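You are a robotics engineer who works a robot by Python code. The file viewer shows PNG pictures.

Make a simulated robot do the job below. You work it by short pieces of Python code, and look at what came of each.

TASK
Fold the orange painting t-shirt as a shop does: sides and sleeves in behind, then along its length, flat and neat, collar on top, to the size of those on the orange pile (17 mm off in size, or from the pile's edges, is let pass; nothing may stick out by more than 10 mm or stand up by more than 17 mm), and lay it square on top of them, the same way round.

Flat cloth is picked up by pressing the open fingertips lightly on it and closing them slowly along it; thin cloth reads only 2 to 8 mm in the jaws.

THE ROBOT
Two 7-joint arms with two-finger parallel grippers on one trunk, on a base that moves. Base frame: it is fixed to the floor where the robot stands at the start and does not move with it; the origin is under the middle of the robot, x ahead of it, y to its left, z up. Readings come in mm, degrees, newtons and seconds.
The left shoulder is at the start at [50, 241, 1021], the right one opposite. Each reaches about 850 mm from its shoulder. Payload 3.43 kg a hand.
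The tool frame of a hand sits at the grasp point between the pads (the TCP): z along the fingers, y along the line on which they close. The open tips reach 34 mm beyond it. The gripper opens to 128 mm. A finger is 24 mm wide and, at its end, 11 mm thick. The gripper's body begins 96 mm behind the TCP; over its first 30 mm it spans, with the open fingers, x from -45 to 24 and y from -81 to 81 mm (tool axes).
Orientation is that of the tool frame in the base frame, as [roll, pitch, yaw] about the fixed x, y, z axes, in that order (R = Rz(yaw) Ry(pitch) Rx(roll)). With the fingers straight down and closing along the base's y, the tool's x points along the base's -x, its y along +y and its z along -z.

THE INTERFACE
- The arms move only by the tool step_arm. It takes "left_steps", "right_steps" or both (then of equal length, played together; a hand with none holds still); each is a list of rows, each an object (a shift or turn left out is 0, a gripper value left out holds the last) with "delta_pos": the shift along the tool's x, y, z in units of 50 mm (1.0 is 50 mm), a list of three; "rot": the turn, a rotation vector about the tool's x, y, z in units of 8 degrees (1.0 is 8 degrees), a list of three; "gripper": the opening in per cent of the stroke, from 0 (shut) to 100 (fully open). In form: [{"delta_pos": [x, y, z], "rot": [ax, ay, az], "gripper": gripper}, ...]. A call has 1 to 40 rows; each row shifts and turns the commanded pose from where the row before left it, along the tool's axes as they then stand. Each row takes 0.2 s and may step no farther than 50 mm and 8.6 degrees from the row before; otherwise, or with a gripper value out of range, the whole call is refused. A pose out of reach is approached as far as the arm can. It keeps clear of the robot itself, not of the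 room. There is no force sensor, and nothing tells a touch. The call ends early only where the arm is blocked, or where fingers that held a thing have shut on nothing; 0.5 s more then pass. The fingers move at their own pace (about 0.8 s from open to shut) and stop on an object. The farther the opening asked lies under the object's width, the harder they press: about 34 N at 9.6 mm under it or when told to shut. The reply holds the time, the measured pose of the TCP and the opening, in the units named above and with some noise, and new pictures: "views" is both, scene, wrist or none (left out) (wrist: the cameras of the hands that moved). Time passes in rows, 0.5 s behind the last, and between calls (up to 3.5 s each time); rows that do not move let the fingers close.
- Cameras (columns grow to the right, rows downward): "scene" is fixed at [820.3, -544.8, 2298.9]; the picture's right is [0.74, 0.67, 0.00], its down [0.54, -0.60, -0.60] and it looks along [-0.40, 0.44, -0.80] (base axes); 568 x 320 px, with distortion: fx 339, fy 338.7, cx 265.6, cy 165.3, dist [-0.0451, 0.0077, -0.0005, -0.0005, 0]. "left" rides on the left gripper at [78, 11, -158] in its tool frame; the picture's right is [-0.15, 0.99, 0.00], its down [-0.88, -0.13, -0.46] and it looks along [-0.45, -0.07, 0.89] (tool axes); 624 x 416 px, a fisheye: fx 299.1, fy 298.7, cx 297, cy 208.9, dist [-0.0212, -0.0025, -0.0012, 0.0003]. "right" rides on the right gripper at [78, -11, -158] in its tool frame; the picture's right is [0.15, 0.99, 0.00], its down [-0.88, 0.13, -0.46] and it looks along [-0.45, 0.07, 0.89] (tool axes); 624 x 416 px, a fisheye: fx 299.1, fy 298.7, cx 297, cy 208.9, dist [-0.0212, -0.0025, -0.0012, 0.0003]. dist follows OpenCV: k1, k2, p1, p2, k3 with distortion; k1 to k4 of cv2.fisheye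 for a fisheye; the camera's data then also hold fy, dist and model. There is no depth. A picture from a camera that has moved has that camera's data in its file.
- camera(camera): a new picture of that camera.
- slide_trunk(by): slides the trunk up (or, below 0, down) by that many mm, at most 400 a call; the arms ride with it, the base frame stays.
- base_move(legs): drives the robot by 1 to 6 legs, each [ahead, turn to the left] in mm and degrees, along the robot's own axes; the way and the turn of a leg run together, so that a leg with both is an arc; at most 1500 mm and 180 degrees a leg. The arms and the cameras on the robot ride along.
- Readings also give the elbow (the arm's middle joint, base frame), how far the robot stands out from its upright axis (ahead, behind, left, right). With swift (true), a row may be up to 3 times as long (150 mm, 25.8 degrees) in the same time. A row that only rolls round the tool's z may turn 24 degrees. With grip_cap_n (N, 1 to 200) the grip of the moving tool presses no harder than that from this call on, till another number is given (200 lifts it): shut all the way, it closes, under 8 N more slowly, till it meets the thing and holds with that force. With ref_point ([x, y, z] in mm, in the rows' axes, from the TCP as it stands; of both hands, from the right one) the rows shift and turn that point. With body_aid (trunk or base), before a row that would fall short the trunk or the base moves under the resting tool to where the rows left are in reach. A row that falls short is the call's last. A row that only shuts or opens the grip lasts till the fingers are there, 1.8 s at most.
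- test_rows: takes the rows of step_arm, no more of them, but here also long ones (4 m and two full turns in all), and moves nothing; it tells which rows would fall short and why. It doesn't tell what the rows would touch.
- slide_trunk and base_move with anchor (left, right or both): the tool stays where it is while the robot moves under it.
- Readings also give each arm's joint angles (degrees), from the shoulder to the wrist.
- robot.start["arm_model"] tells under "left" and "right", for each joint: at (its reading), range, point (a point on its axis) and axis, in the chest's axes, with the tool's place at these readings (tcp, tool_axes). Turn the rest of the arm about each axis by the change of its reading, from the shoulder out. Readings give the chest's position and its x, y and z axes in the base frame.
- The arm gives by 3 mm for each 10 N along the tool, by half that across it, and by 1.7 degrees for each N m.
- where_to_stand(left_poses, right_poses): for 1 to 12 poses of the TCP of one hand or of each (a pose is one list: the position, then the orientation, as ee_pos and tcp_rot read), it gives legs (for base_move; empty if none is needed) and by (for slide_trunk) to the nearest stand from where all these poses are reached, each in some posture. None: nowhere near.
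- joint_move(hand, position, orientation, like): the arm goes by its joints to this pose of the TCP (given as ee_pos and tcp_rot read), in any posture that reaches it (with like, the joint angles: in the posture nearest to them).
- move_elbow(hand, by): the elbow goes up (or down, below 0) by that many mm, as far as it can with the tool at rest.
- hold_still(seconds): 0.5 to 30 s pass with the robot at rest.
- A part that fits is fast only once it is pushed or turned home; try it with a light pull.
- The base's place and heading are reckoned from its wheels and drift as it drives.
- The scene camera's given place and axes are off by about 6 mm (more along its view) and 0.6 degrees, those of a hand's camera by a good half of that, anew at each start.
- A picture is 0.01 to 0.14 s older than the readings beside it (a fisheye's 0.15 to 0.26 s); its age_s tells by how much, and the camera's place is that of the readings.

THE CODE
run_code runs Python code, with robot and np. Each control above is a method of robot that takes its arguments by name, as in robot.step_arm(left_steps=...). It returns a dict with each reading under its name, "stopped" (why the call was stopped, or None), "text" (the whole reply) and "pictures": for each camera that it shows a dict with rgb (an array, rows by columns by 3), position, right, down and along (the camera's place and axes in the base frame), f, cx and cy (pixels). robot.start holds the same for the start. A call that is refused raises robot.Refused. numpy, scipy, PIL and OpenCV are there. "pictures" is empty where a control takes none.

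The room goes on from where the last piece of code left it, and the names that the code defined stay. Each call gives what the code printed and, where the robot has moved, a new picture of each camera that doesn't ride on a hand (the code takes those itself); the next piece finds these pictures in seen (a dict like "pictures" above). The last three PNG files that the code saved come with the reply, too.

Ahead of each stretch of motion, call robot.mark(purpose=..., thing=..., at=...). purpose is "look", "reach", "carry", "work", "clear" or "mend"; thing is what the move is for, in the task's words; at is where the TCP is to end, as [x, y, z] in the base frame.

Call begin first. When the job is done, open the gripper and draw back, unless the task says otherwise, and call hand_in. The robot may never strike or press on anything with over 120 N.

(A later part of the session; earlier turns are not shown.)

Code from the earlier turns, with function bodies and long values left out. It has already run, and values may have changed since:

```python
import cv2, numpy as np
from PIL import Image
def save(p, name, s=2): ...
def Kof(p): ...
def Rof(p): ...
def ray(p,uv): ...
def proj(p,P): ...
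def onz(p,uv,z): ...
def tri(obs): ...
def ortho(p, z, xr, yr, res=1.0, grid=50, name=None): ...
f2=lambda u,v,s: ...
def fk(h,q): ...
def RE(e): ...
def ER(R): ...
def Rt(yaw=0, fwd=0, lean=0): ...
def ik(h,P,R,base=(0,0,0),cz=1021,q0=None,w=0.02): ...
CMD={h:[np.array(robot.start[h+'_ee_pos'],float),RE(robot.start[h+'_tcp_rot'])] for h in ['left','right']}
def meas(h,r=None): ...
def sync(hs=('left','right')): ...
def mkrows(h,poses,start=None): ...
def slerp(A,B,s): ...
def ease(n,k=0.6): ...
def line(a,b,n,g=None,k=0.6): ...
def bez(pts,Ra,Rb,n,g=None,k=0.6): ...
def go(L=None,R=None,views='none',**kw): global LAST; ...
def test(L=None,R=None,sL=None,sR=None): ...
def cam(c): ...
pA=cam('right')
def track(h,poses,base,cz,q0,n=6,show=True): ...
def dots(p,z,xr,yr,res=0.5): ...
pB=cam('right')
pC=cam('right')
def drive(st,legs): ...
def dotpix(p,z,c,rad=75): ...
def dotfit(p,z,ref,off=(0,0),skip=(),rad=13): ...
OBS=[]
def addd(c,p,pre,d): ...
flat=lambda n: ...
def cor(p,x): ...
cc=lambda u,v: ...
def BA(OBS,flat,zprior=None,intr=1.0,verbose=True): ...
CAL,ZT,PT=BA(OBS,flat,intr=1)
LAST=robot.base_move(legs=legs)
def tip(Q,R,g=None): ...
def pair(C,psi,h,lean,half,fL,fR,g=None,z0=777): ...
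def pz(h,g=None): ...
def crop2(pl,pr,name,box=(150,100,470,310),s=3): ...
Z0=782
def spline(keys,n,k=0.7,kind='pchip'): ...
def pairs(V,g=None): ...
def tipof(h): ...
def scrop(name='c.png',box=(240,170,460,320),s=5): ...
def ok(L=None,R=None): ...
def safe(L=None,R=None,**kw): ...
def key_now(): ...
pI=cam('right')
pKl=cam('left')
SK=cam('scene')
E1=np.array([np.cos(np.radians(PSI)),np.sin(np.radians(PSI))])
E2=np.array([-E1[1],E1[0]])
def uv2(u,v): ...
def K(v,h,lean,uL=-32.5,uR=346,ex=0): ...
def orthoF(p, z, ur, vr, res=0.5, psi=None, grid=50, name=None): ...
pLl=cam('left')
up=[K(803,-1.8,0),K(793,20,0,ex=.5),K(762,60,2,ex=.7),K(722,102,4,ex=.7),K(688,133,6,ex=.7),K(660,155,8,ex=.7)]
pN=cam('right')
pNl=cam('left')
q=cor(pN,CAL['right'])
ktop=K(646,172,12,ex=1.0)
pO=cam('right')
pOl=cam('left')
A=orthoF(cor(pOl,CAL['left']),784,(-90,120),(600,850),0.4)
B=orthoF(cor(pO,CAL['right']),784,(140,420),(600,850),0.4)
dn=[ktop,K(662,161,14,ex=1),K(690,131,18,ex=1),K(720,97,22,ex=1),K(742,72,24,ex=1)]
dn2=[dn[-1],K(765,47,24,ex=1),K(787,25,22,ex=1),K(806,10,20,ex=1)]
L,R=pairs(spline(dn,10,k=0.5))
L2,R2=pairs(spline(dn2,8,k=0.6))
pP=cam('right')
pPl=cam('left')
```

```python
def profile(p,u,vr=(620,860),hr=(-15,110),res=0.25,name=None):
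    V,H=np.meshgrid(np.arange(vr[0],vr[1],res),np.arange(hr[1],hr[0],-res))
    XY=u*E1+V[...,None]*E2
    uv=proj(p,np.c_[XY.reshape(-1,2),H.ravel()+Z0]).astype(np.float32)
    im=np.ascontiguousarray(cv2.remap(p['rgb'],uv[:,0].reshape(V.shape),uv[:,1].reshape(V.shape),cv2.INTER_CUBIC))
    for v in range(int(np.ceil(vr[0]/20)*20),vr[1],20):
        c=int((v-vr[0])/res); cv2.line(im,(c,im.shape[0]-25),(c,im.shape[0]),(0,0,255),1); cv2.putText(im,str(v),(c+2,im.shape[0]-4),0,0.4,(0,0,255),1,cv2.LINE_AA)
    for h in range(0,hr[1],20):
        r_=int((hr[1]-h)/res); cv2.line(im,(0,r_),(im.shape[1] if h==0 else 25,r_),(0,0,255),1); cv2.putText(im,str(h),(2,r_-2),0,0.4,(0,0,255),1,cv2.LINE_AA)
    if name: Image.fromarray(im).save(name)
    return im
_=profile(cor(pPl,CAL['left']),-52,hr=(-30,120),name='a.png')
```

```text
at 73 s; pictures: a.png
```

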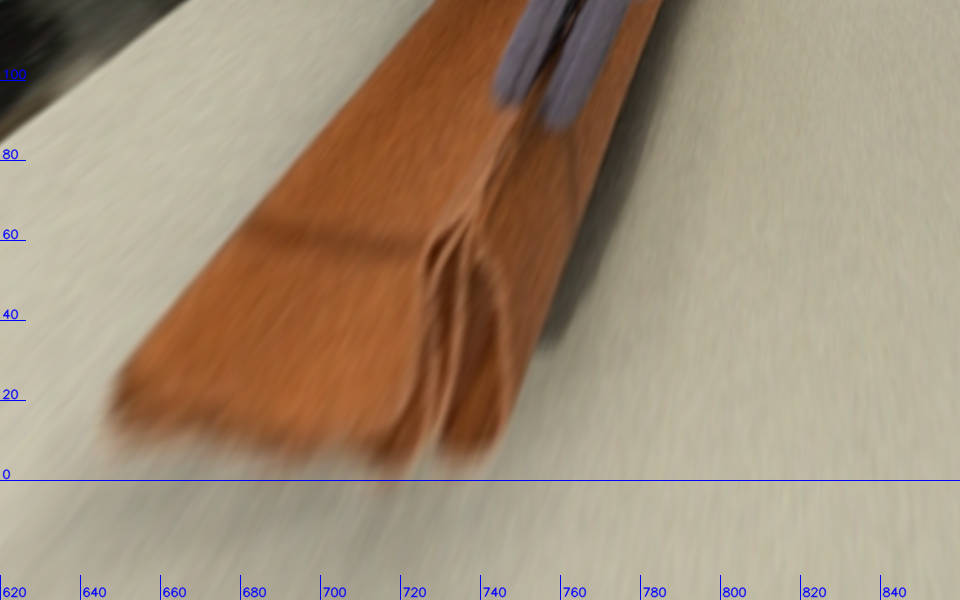

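```python
r=safe(L2,R2)
pQ=cam('right'); pQl=cam('left')
A=orthoF(cor(pQl,CAL['left']),788,(-90,100),(610,860),0.4); B=orthoF(cor(pQ,CAL['right']),790,(180,420),(610,860),0.4)
Image.fromarray(np.hstack([A,B])).save('a.png')
crop2(pQl,pQ,'b.png',box=(60,20,460,280),s=2); SQ=scrop()
```

```text
left at [811.8 105.3 824.7] err [0.2 0.7 0.8] ang 0.4 gap 3.7 q [91.9, 18.9, -109.2, 55.9, 113.7, -92.0, -56.1] elb [629.0, 243.0, 1117.0]
right at [ 845.  -274.9  823.8] err [ 0.2 -0.5 -0.1] ang 0.1 gap 3.7 q [94.0, 22.6, -114.0, 56.9, -64.1, 90.8, -60.3] elb [681.0, -423.0, 1126.0]
t 75.4 stopped None chest [309.2, -109.9, 1113.5]
at 75 s; pictures: scene, a.png, b.png, c.png
```

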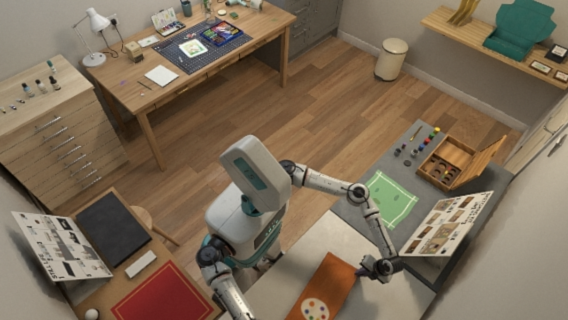

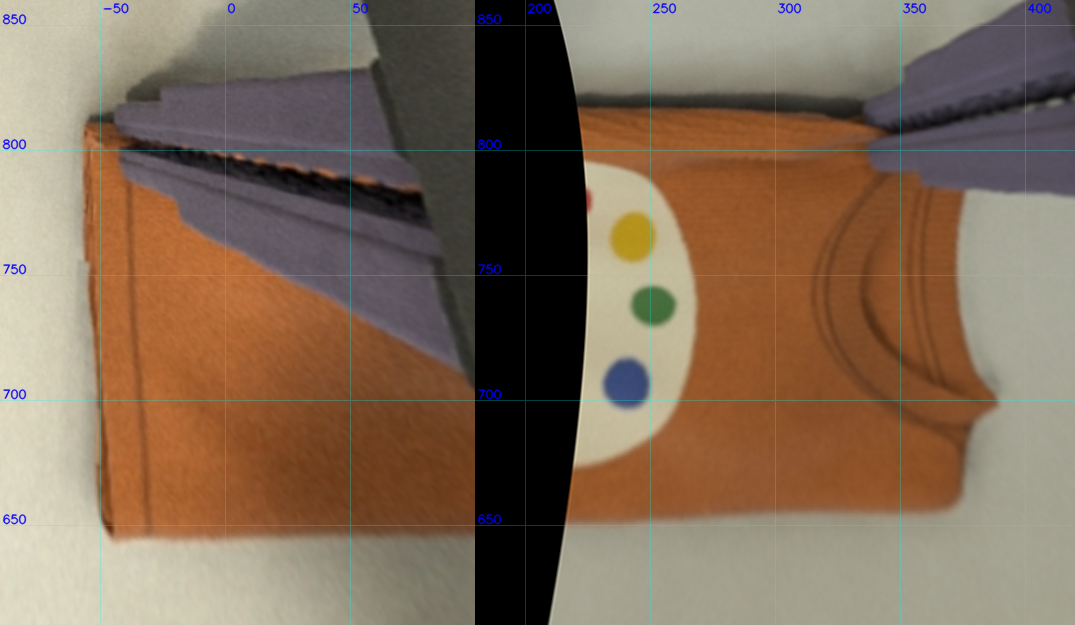

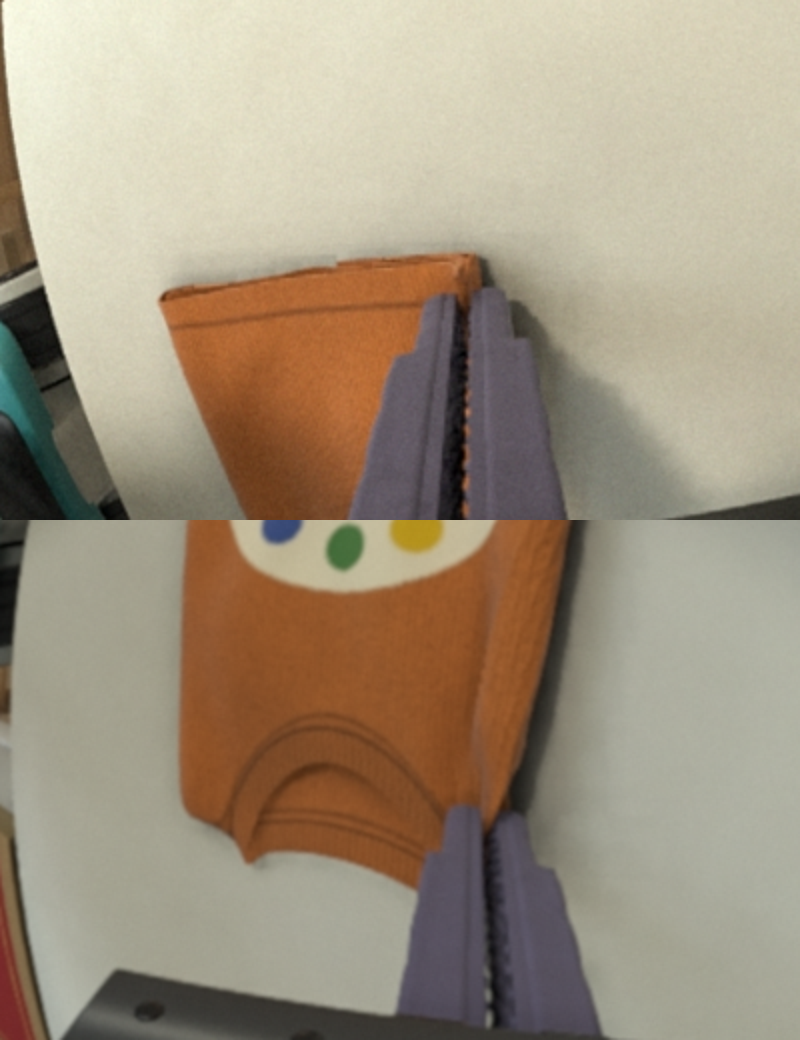

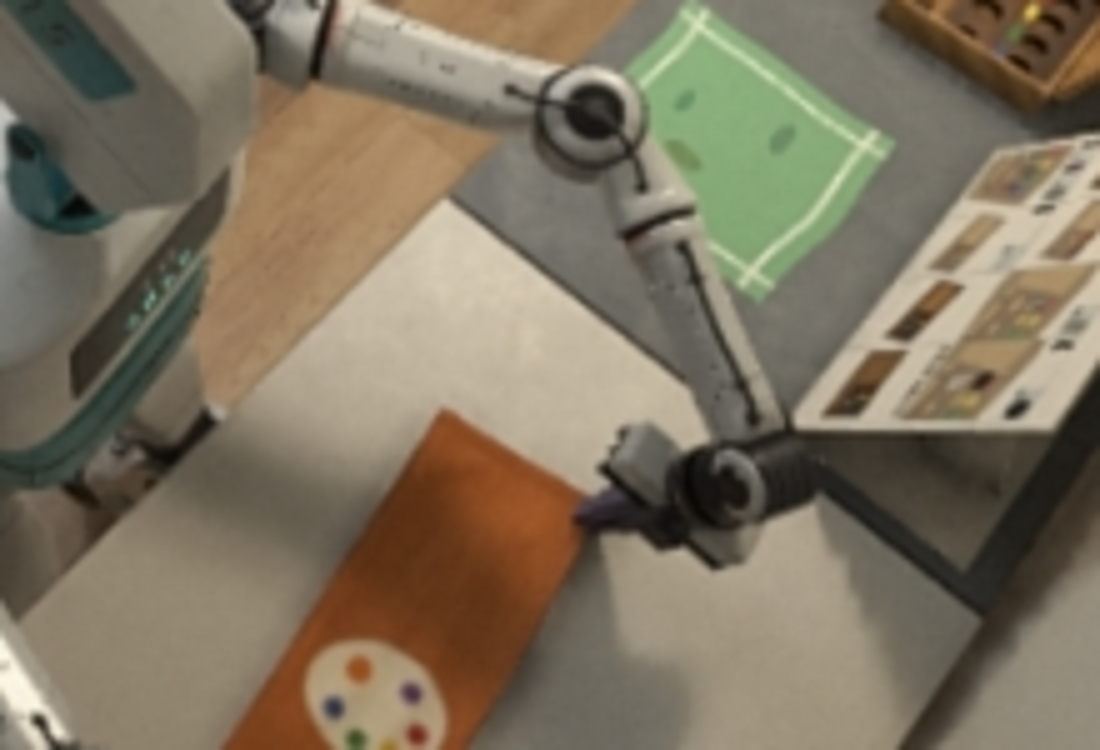

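```python
base=(309.2,-110,4.9)
def K3(c,psi,h,lean,half=68.5,sp=8): return [c[0],c[1],psi,h,lean,half,sp,-sp]
PSP=-76.0; P1=np.array([np.cos(np.radians(PSP)),np.sin(np.radians(PSP))]); P2=np.array([-P1[1],P1[0]])
cF=np.array([761,-501.])
def rotb(k,b0,b1):
    a=np.radians(b1[2]-b0[2]); M=np.array([[np.cos(a),-np.sin(a)],[np.sin(a),np.cos(a)]])
    c=M@(np.array(k[:2])-b0[:2])+b1[:2]; return [c[0],c[1],k[2]+b1[2]-b0[2]]+list(k[3:])
b0=np.array(base); b1=np.array([309.2,-110,-55.])
seq=[K(806,10,20),K(790,170,5),K3(uv2(159,734),-175,150,0),K3(uv2(159,734),-175,0,0),K3(uv2(220,734),-170,230,-10),K3((850,-70),-115,300,-30)]
fin=[K3(cF+P1*215,PSP-90,280,-55),K3(cF+P1*105,PSP-90,175,-45),K3(cF,PSP-90,76,-35)]
seq+= [rotb(k,b1,b0) for k in fin]
L,R=pairs(seq)
oL=track('left',[p[:2] for p in L],base,1112,LAST['left_joint angles'],n=5)
oR=track('right',[p[:2] for p in R],base,1112,LAST['right_joint angles'],n=5)
test(L=L,R=R)
```

```text
left [811.7 103.6 823.9] [  91.9   18.7 -109.3   55.7  113.7  -92.2  -55.9] e 0.0 elb [ 630.2  241.  1115.5] wr [ 892.   110.8 1045.7]
left [787.1 101.5 985.9] [ 112.4   31.4 -104.1   83.2  112.9  -93.6  -40.2] e 0.0 elb [ 581.   300.7 1212.4] wr [ 807.5  103.4 1221. ]
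left [818.  -88.  965.7] [ 102.4   -1.9  -94.8   52.8  109.6  -98.  -124.7] e 0.0 elb [ 642.2  130.3 1177. ] wr [ 850.8  -85.1 1199.4]
left [818.  -88.  815.7] [  88.7   -1.8 -101.8   54.4  102.5  -84.2 -125.1] e 0.0 elb [ 648.9  131.6 1101. ] wr [ 850.8  -85.1 1049.4]
left [ 821.5 -136.7 1045.2] [ 107.6   -5.6  -87.8   44.6  114.5  -98.4 -121.4] e 0.0 elb [ 633.6  109.2 1205.5] wr [ 846.8  -90.9 1275.3]
left [ 865.7    3.5 1111.2] [114.5  30.3 -89.   83.3 104.5 -74.9 -66.1] e 0.0 elb [ 578.4  294.5 1227.5] wr [ 773.7   82.7 1313.5]
left [1074.4  103.2 1081.3] [ 98.7  24.2 -85.9  48.2  98.1 -46.  -93. ] e 0.0 elb [ 615.5  267.4 1157.6] wr [ 899.6  187.9 1215.3]
left [972.4 132.6 980.8] [ 96.4  43.4 -93.7  80.5  89.7 -46.  -75.4] e 0.0 elb [ 558.2  352.7 1137.1] wr [ 822.7  210.1 1146. ]
left [875.8 160.5 885.6] [ 92.5  55.6 -99.6  98.2  84.2 -47.  -68.3] e 0.0 elb [ 508.2  394.6 1116.9] wr [ 756.1  229.3 1077. ]
right [ 844.7 -273.4  823.9] [  94.1   22.5 -113.9   57.   -63.9   90.9  -60.1] e 0.0 elb [ 680.4 -422.2 1124.9] wr [ 925.1 -266.3 1045.7]
right [ 820.1 -275.6  985.9] [ 115.8   35.7 -109.3   84.3  -65.5   92.3  -45.2] e 0.0 elb [ 632.3 -490.6 1220.3] wr [ 840.6 -273.7 1221. ]
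right [ 672.1 -100.8  965.7] [ 133.    13.3 -114.8  114.   -62.3   64.5   86.6] e 0.0 elb [ 612.7 -380.1 1314.4] wr [ 639.4 -103.5 1199.4]
right [ 672.1 -100.8  815.7] [ 119.1    3.4 -129.5  115.2  -83.8   47.6  101.7] e 0.0 elb [ 656.2 -325.4 1251.8] wr [ 639.4 -103.5 1049.4]
right [ 677.2 -162.1 1045.2] [ 141.3   19.5 -111.7  111.7  -55.5   81.9   72.6] e 0.0 elb [ 578.7 -415.4 1340.1] wr [ 637.9 -127.7 1275.3]
right [ 803.8 -129.3 1111.2] [ 137.5   16.1 -108.7   96.8  -76.3   82.    12. ] e 0.0 elb [ 593.9 -395.9 1331.2] wr [ 684.  -109.5 1313.5]
right [1033.8  -37.5 1081.3] [ 115.7  -11.2 -121.9   46.4 -100.    61.3   -7.9] e 0.0 elb [ 647.6 -245.8 1232.8] wr [ 840.8  -15.9 1215.4]
right [931.8  -8.1 980.8] [ 116.6   -9.4 -121.6   70.1  -99.9   64.8   12.3] e 0.0 elb [ 648.5 -255.6 1238.5] wr [ 763.9    6.3 1146. ]
right [835.2  19.8 885.6] [ 111.8  -12.5 -121.2   80.9  -99.5   64.8   26.6] e 0.0 elb [ 652.8 -238.7 1213.6] wr [ 697.3   25.5 1077. ]
every row is in reach
at 75 s; pictures: scene
```

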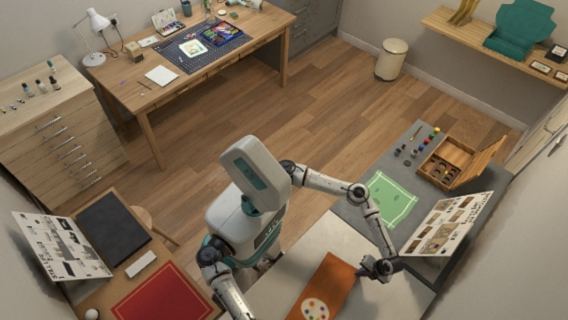

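```python
robot.mark(purpose='clear',thing='orange t-shirt, second fold',at=[860,-272,880])
L0,R0_=pairs([K(806,10,20,ex=1)],g=24)
L,R=pairs(spline([K(806,10,20,ex=1),K(816,30,18,ex=1),K(820,65,12,ex=0)],4,k=0.5),g=44)
r=safe(L0+L,R0_+R)
robot.mark(purpose='reach',thing='orange t-shirt, middle line for the length fold',at=[672,-101,820])
def T(u,v,h,R,g=None): c=uv2(u,v); return tip([c[0],c[1],Z0+h],R,g)
aL=T(15,805,175,Rt(-105,2,0)); aR=T(295,760,175,Rt(-105,-2,0))
L=bez([CMD['left'][0],CMD['left'][0]+[0,0,70],aL[0]],CMD['left'][1],aL[1],6,k=0.4)
R=bez([CMD['right'][0],CMD['right'][0]+[0,0,70],aR[0]],CMD['right'][1],aR[1],6,k=0.4)
r=safe(L,R)
pR=cam('right'); pRl=cam('left'); SR=cam('scene')
A=orthoF(cor(pRl,CAL['left']),788,(-90,430),(610,860),0.45); B=orthoF(cor(pR,CAL['right']),790,(-90,430),(610,860),0.45)
Image.fromarray(np.vstack([A,B])).save('a.png'); save(pR,'b.png'); _=scrop()
```

```text
left at [821.1 104.5 880.8] err [0.  0.  0.5] ang 0.1 gap 43.5 q [100.4, 23.4, -109.3, 66.5, 112.7, -89.4, -50.3] elb [617.0, 265.0, 1158.0]
right at [ 854.1 -273.4  879.8] err [ 0.  -0.8 -0.5] ang 0.2 gap 43.9 q [103.4, 27.4, -114.9, 68.1, -64.8, 87.4, -54.8] elb [668.0, -448.0, 1169.0]
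t 77.4 stopped None chest [309.5, -109.8, 1111.1]
left at [802.6  56.2 991.4] err [-1.  -0.2  0.4] ang 0.4 gap 43.5 q [112.0, 26.8, -101.9, 82.9, 110.9, -89.5, -55.8] elb [593.0, 279.0, 1216.0]
right at [ 782.1 -229.3  990. ] err [-0.4 -0.5 -1. ] ang 0.5 gap 43.9 q [122.2, 35.5, -112.3, 98.5, -64.8, 82.6, -13.3] elb [620.0, -491.0, 1247.0]
t 79.0 stopped None chest [309.4, -109.9, 1112.8]
at 79 s; pictures: scene, a.png, b.png, c.png
```

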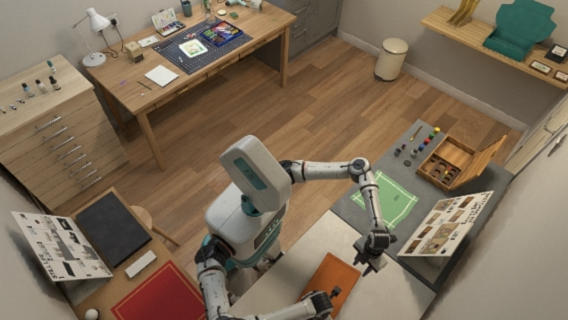

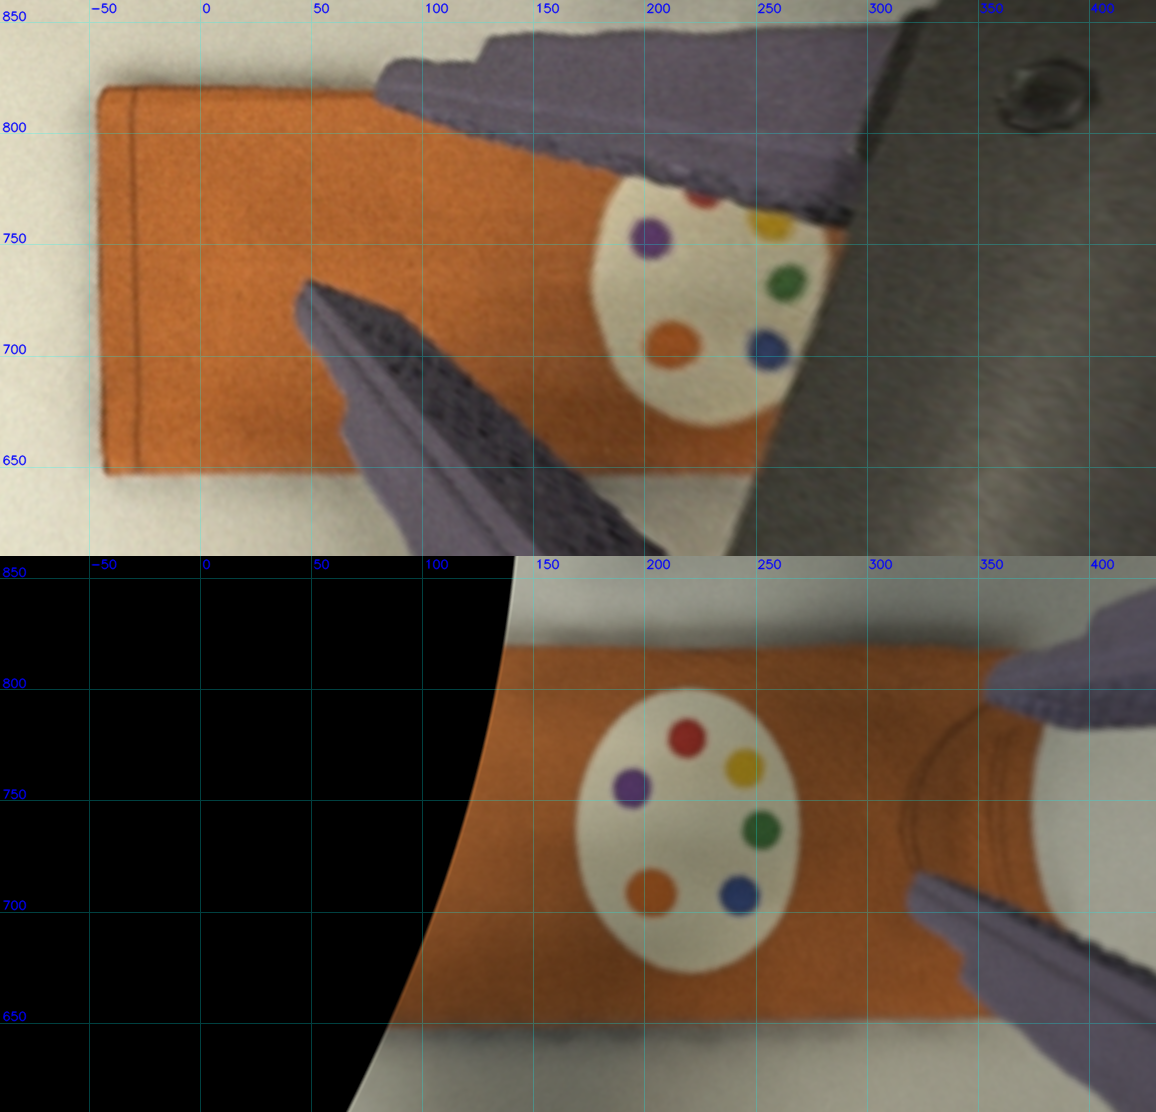

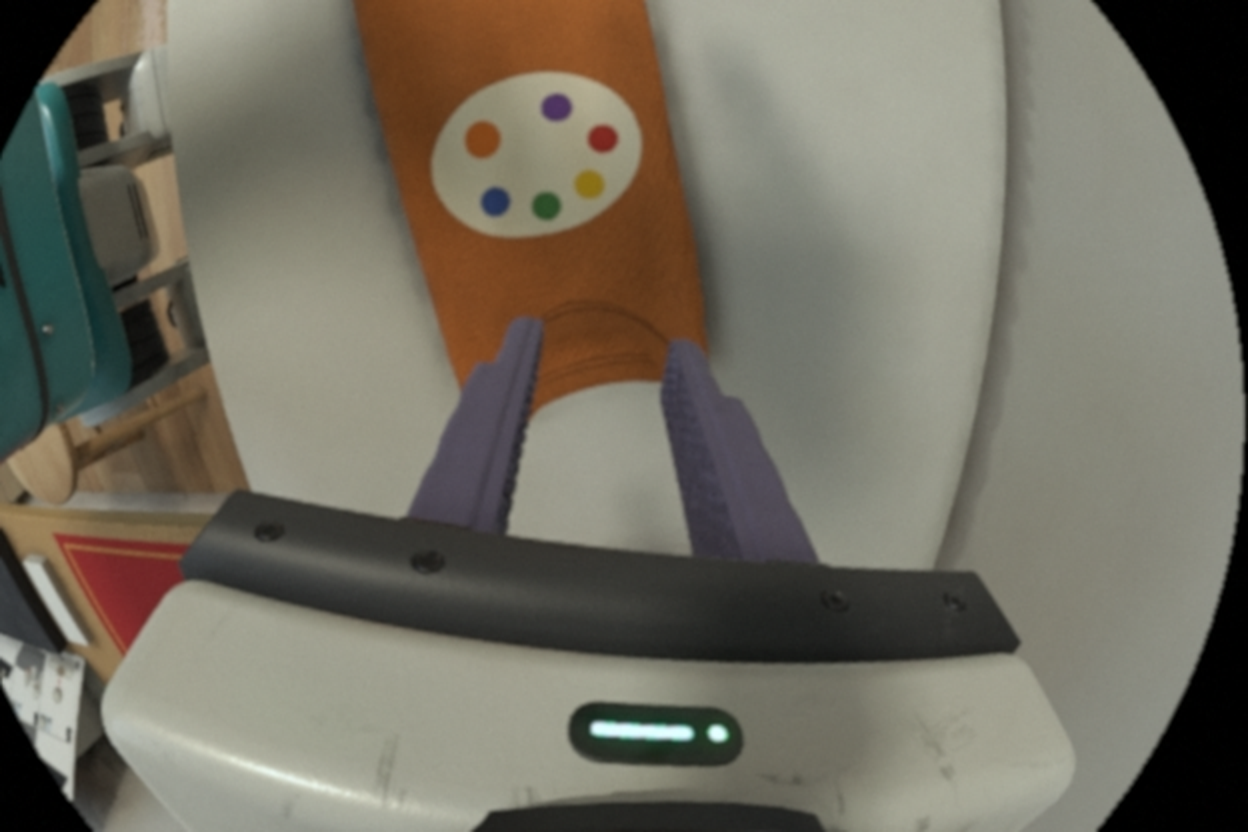

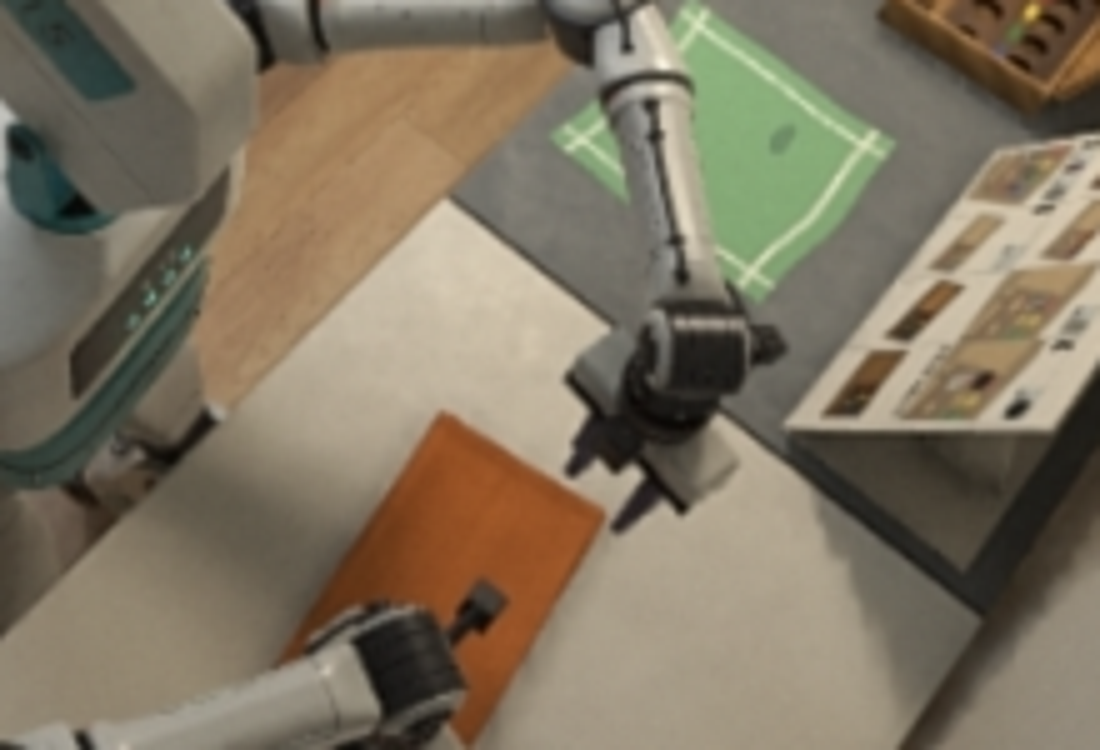

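```python
pR=cam('right'); pRl=cam('left')
A=orthoF(cor(pRl,CAL['left']),790,(-90,430),(610,860),0.45); B=orthoF(cor(pR,CAL['right']),792,(-90,430),(610,860),0.45)
Image.fromarray(np.vstack([A,B])).save('a.png')
CAL2,ZT2,PT2=BA(OBS,flat,zprior=783.5,intr=1)
ims=[orthoF(cor(p,CAL2['right']),z,(630,920),(500,740),0.5,psi=-76) for p,z in [(pB,PT2['Pg'][2]),(pA,PT2['Pg'][2]),(pC,PT2['Pg'][2]),(pI,PT2['Pg'][2])]]
Image.fromarray(np.vstack([np.hstack(ims[:2]),np.hstack(ims[2:])])).save('b.png')
```

```text
scene [-0.3, 0.24, -0.02, 0.53, 2.02, -8.34, -0.49, -0.07, -0.02, -0.12]
left [-0.32, -0.01, 0.1, 1.84, -1.93, 4.91, 0.4, -0.35, -2.65, -0.28]
right [-0.64, -0.17, -0.18, -0.61, -0.88, -1.92, -0.76, 2.02, -1.35, -0.64]
z 783.2521949225342 0.4887806453453324 cost 79.66036231611227 113
Pb [ 742.5 -559.1  845.4]; Pg [ 773.8 -563.6  844.7]; Po [ 736.5 -520.4  845. ]; Pp [ 780.8 -503.3  844. ]; Pr [ 808.1 -523.   846.5]; Py [ 799.6 -550.9  845.3]; gA [574.5 687.9 783.4]; gB [551.3 427.  785.6]; hemL [538.  145.5 782.8]; hemR [ 537.5 -187.3  783. ]; mA [ 429.6 -432.8  776.3]; mB [ 111.5 -416.2  771.7]; mC [ 410.  -762.8  779.7]; sb [832.5 -51.6 783.2]; sg [843.1 -22.2 783.4]; slLa [787.8 183.2 783.3]; slLb [878.1 240.5 783.4]; slRa [ 787.7 -227.8  783.3]; so [792.7 -50.  783. ]; sp [784.3  -2.3 783.1]; sr [808.9  19.5 783.4]; sy [835.9   5.9 783.4]; tc [511.7 300.2 777.3];
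at 79 s; pictures: a.png, b.png
```

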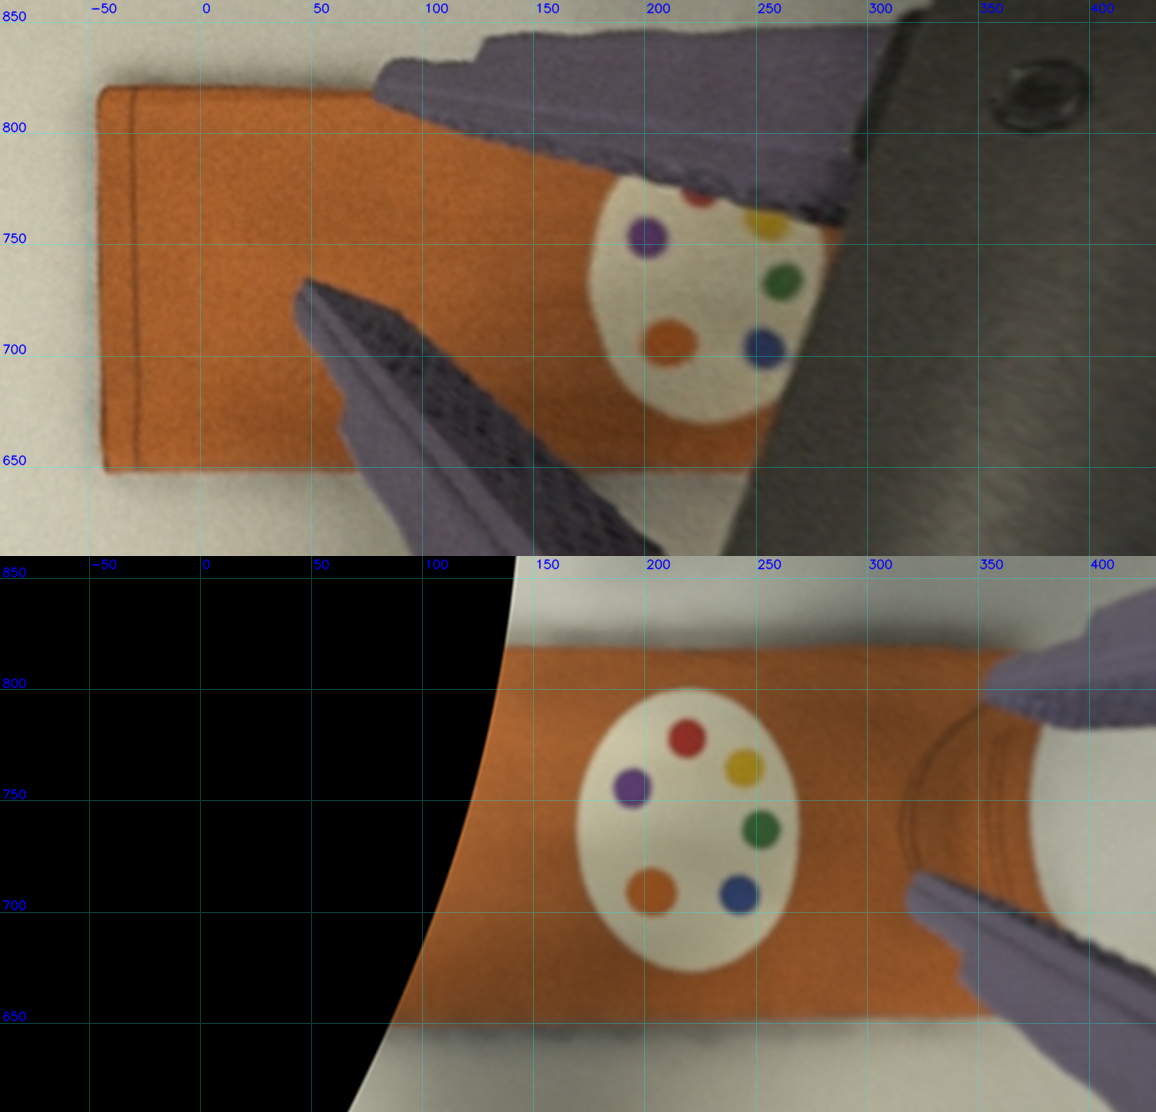

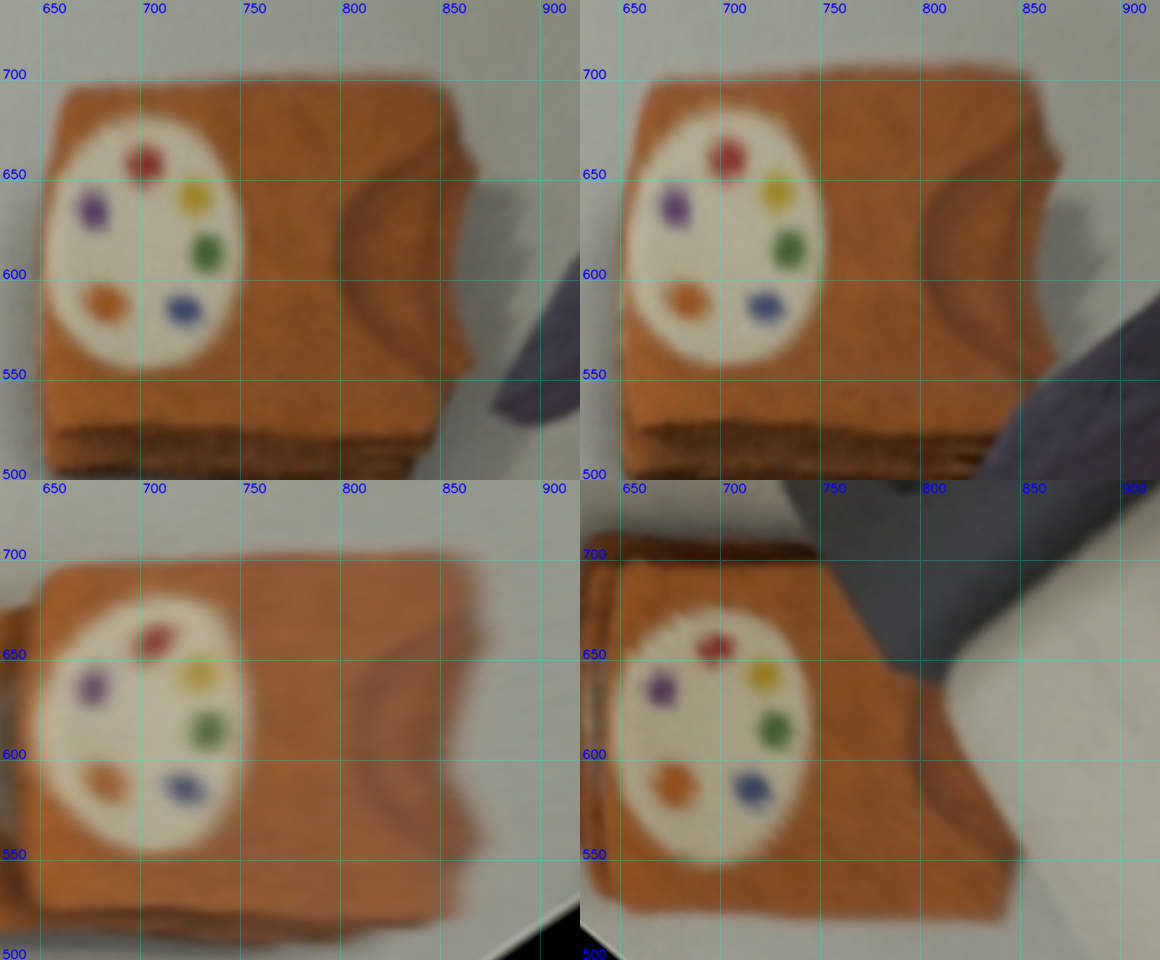

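```python
A=orthoF(cor(SK,CAL2['scene']),790,(-100,100),(610,920),0.4); B=orthoF(cor(cam('scene'),CAL2['scene']),790,(-100,100),(610,920),0.4)
Image.fromarray(np.hstack([A,B])).save('a.png')
def refuv(d): return {k:tuple(uv2(*v)) for k,v in d.items()}
for CC in (CAL,CAL2):
    qr=cor(pR,CC['right']); ql=cor(pRl,CC['left'])
    dr=dotfit(qr,792,refuv({'p':(195,756),'o':(203,709),'g':(252,737),'b':(243,708)})); dl=dotfit(ql,790,refuv({'p':(201,753),'o':(211,706),'g':(262,733),'b':(253,703)}))
    for k in dr:
        X,e=tri([(qr,dr[k][0]),(ql,dl[k][0])]); print(k,round(X[:2]@E1,1),round(X[:2]@E2,1),round(X[2],1),e)
for p in (pKl,pLl,pQl,pRl): print(p['position'][:2]@E1,p['position'][:2]@E2,p['position'][2])
```

```text
p 195.0 755.6 798.7 [array([-0.3, -0. ]), array([ 0.2, -0.1])]
o 203.5 709.7 799.6 [array([-0.4,  0. ]), array([ 0.3, -0.1])]
g 251.4 737.3 801.7 [array([-0.5, -0. ]), array([ 0.3, -0.1])]
b 241.7 709.5 803.8 [array([-0.5,  0. ]), array([ 0.4, -0.1])]
p 194.1 755.9 801.7 [array([-0.3, -0. ]), array([ 0.3, -0.1])]
o 202.5 710.0 802.6 [array([-0.4,  0. ]), array([ 0.3, -0.1])]
g 250.5 737.5 804.8 [array([-0.6, -0. ]), array([ 0.4, -0.1])]
b 240.7 709.7 806.8 [array([-0.6,  0. ]), array([ 0.4, -0.1])]
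-108.55415600165999 790.067563702477 1150.6
-110.45984138851061 831.3909029093505 975.4
-112.12654846383874 882.3300046635536 969.8
-60.20448327389198 842.4529542910533 1147.8
at 79 s; pictures: a.png
```

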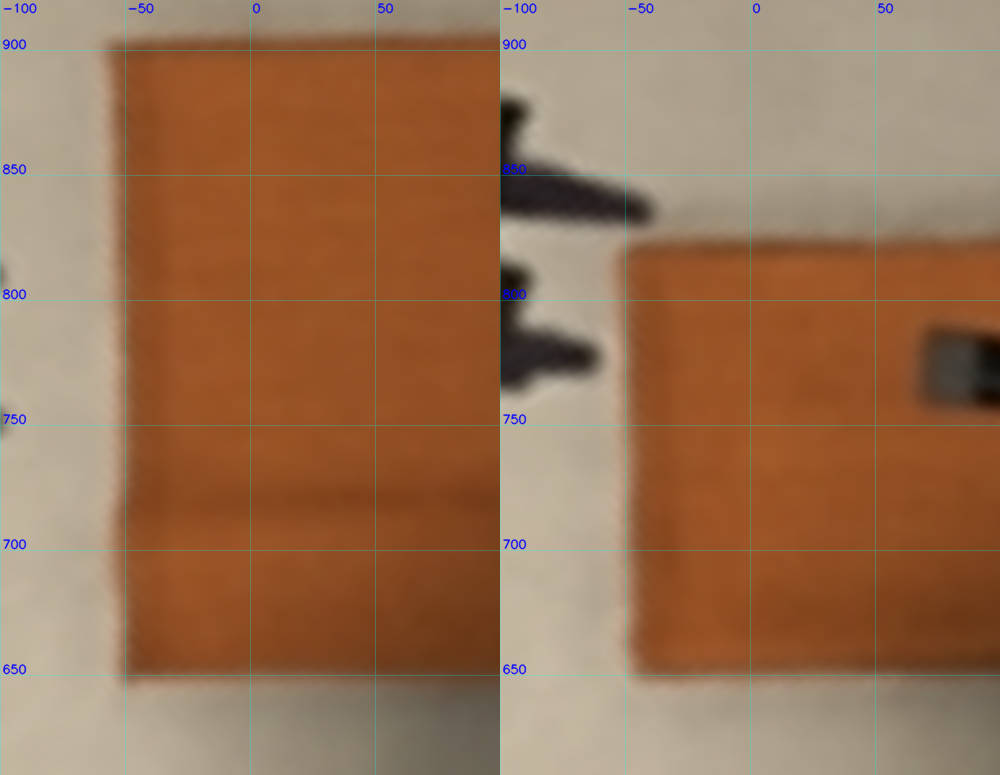

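```python
CAL=CAL2
UM=159
def bez2(pts,Ra,Rb,n,g=None,k=0.7,done=0.75):
    out=[]
    for s,(P,_,_) in zip(ease(n,k),bez(pts,Ra,Rb,n,k=k)):
        t=min(1,s/done); out.append((P,slerp(Ra,Rb,t),g))
    return out
def K3(c,psi,h,lean,half=67,sp=8): return [c[0],c[1],psi,h,lean,half,sp,-sp]
(aL,),(aR,)=pairs([K3(uv2(UM,734),-175,30,0)])
e1=np.r_[E1,0]; e2=np.r_[E2,0]; ez=np.array([0,0,1.])
L=bez2([CMD['left'][0],CMD['left'][0]+e1*60+e2*15,aL[0]+ez*90+e2*8,aL[0]],CMD['left'][1],aL[1],16,g=46,k=0.4,done=0.85)
R=bez2([CMD['right'][0],CMD['right'][0]-e2*90-e1*30,aR[0]+ez*90-e2*10,aR[0]],CMD['right'][1],aR[1],16,g=46,k=0.4,done=0.85)
# own clearance check between the two hands
def cloud(P,R,cam_y):
    pts=[]
    for x in (-45,-10,24):
        for y in np.linspace(-81,81,9):
            for z in (-96,-126): pts.append((x,y,z,0))
    for z in np.linspace(-140,-260,7): pts.append((0,0,z,55))
    pts+=[(82,cam_y,-165,24),(55,cam_y,-165,15)]
    pts=np.array(pts,float); return P+pts[:,:3]@R.T,pts[:,3]
def clear(L,R):
    out=[]
    for a,b in zip(L,R):
        A,ra=cloud(a[0],a[1],11); B,rb=cloud(b[0],b[1],-11)
        out.append((np.linalg.norm(A[:,None]-B[None],axis=2)-ra[:,None]-rb[None]).min())
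    return np.array(out)
print(clear(L,R)); rows=mkrows('left',L)+mkrows('right',R); print(max(np.linalg.norm(x['rot']) for x in rows)*8); print(ok(L,R))
```

```text
[127.8 118.2 106.9  94.2  80.8  67.8  56.2  47.   40.8  37.5  36.1  35.7  35.5  34.   32.2  30.3]
6.321649651367354
True
at 79 s; pictures: scene
```

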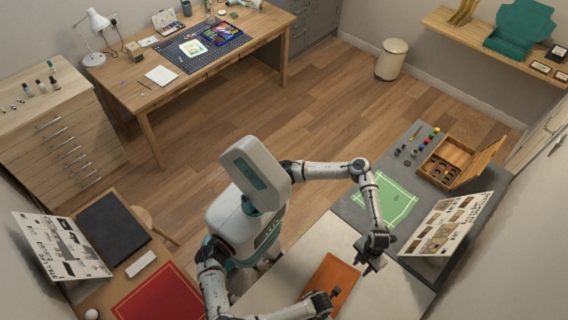

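```python
r=safe(L,R)
pS=cam('right'); pSl=cam('left')
A=orthoF(cor(pSl,CAL['left']),793,(-90,430),(610,860),0.45); B=orthoF(cor(pS,CAL['right']),793,(-90,430),(610,860),0.45)
Image.fromarray(np.vstack([A,B])).save('a.png'); save(pS,'b.png'); save(pSl,'c.png')
```

```text
left at [815.8 -88.8 845.9] err [-0.7 -0.6  0.2] ang 0.3 gap 46.6 q [91.9, -1.2, -100.8, 56.3, 104.2, -86.6, -124.1] elb [649.0, 135.0, 1118.0]
right at [ 673.9 -101.3  844. ] err [ 0.3 -0.6 -1.7] ang 0.2 gap 46.9 q [121.7, 6.0, -126.2, 115.7, -79.4, 51.1, 98.0] elb [650.0, -339.0, 1264.0]
t 82.7 stopped None chest [309.3, -109.9, 1111.6]
at 83 s; pictures: scene, a.png, b.png, c.png
```

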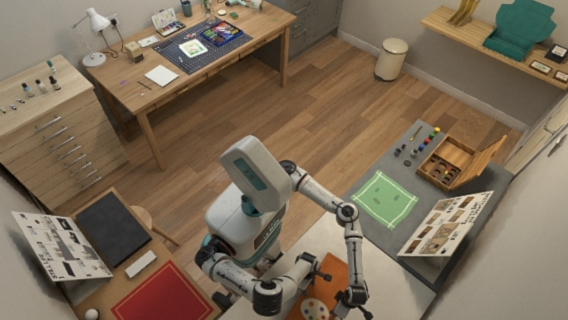

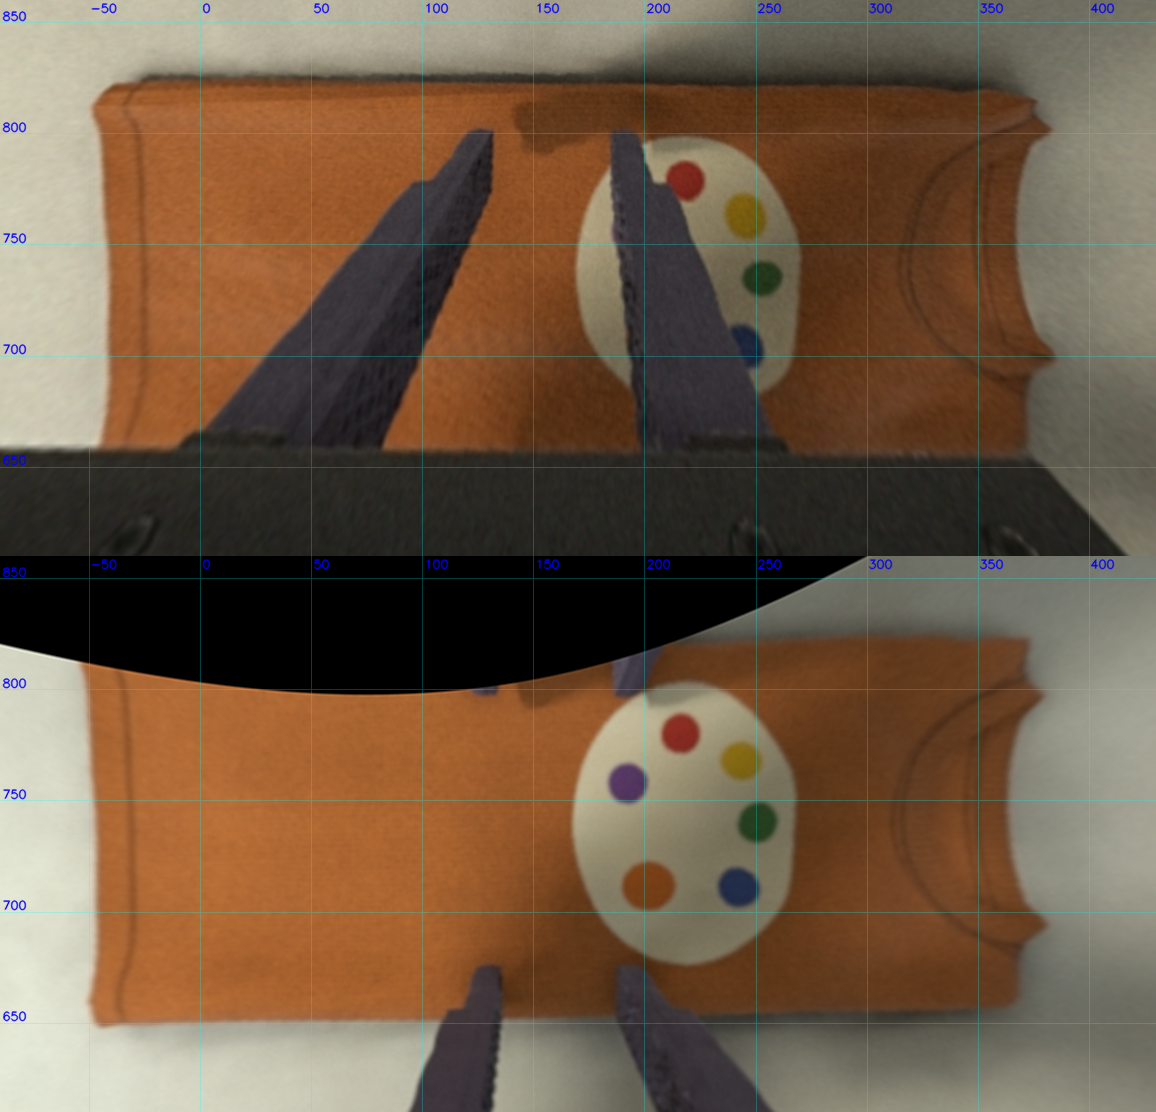

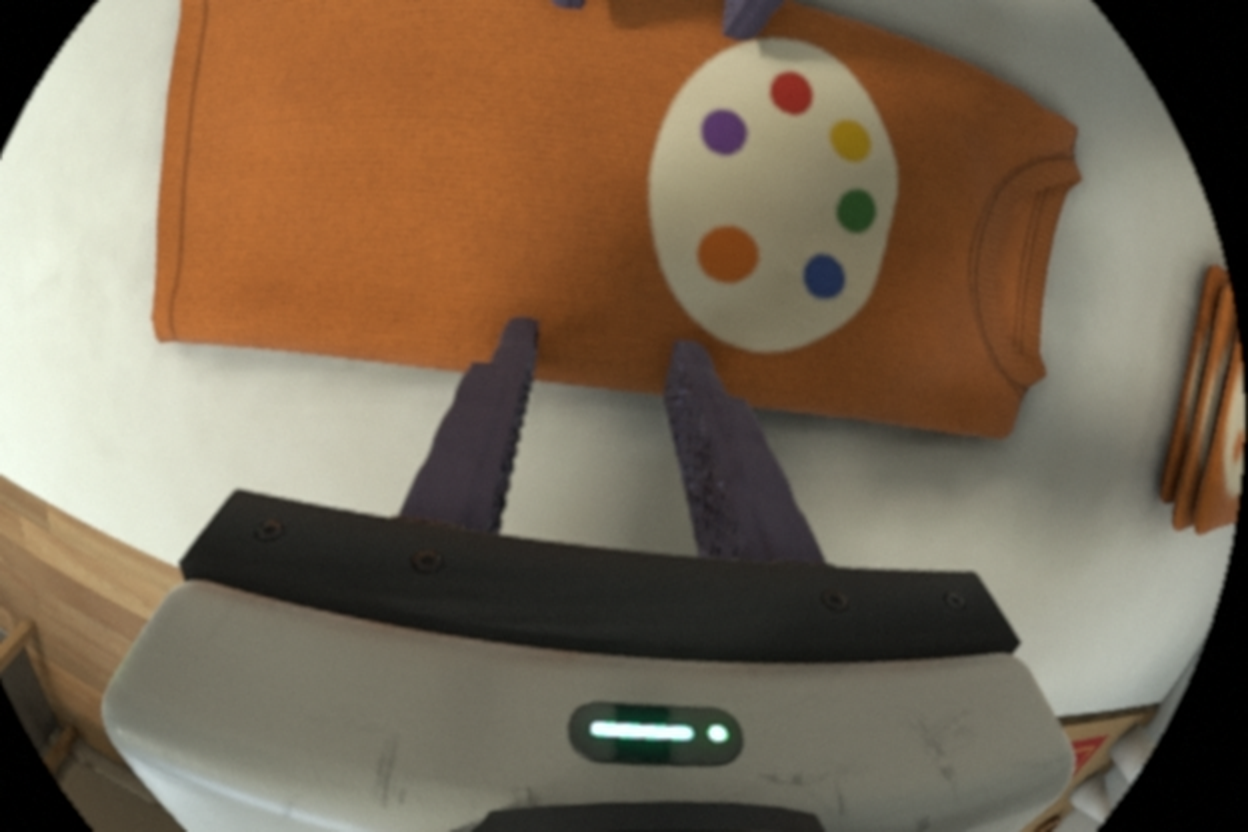

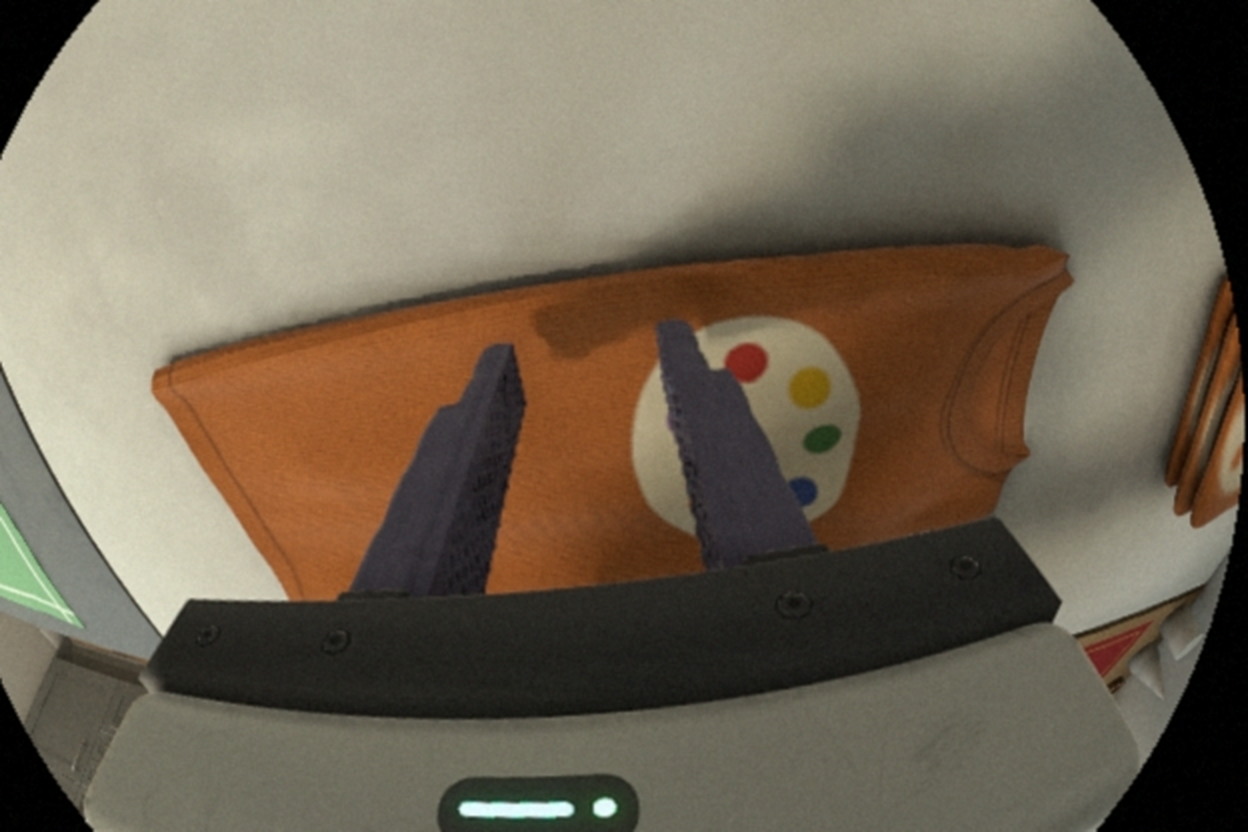

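```python
c3=uv2(UM,736.3); H3=66.5
L,R=pairs(spline([K3(uv2(UM,734),-175,30,0),K3(c3,-175,14,0,H3),K3(c3,-175,2.5,0,H3)],5,k=0.9))
r=safe(L,R)
pT=cam('right'); pTl=cam('left'); crop2(pTl,pT,'a.png')
```

```text
left at [817.7 -87.8 819.9] err [-0.6  0.2  1.7] ang 0.4 gap 45.6 q [89.1, -1.7, -101.5, 54.8, 102.3, -84.6, -125.0] elb [649.0, 133.0, 1103.0]
right at [ 676.5 -101.3  819.1] err [ 0.1 -0.9  0.9] ang 0.3 gap 45.9 q [118.9, 4.4, -128.9, 115.0, -83.9, 48.5, 100.8] elb [657.0, -330.0, 1251.0]
t 84.4 stopped None chest [308.9, -109.9, 1111.6]
at 84 s; pictures: scene, a.png
```

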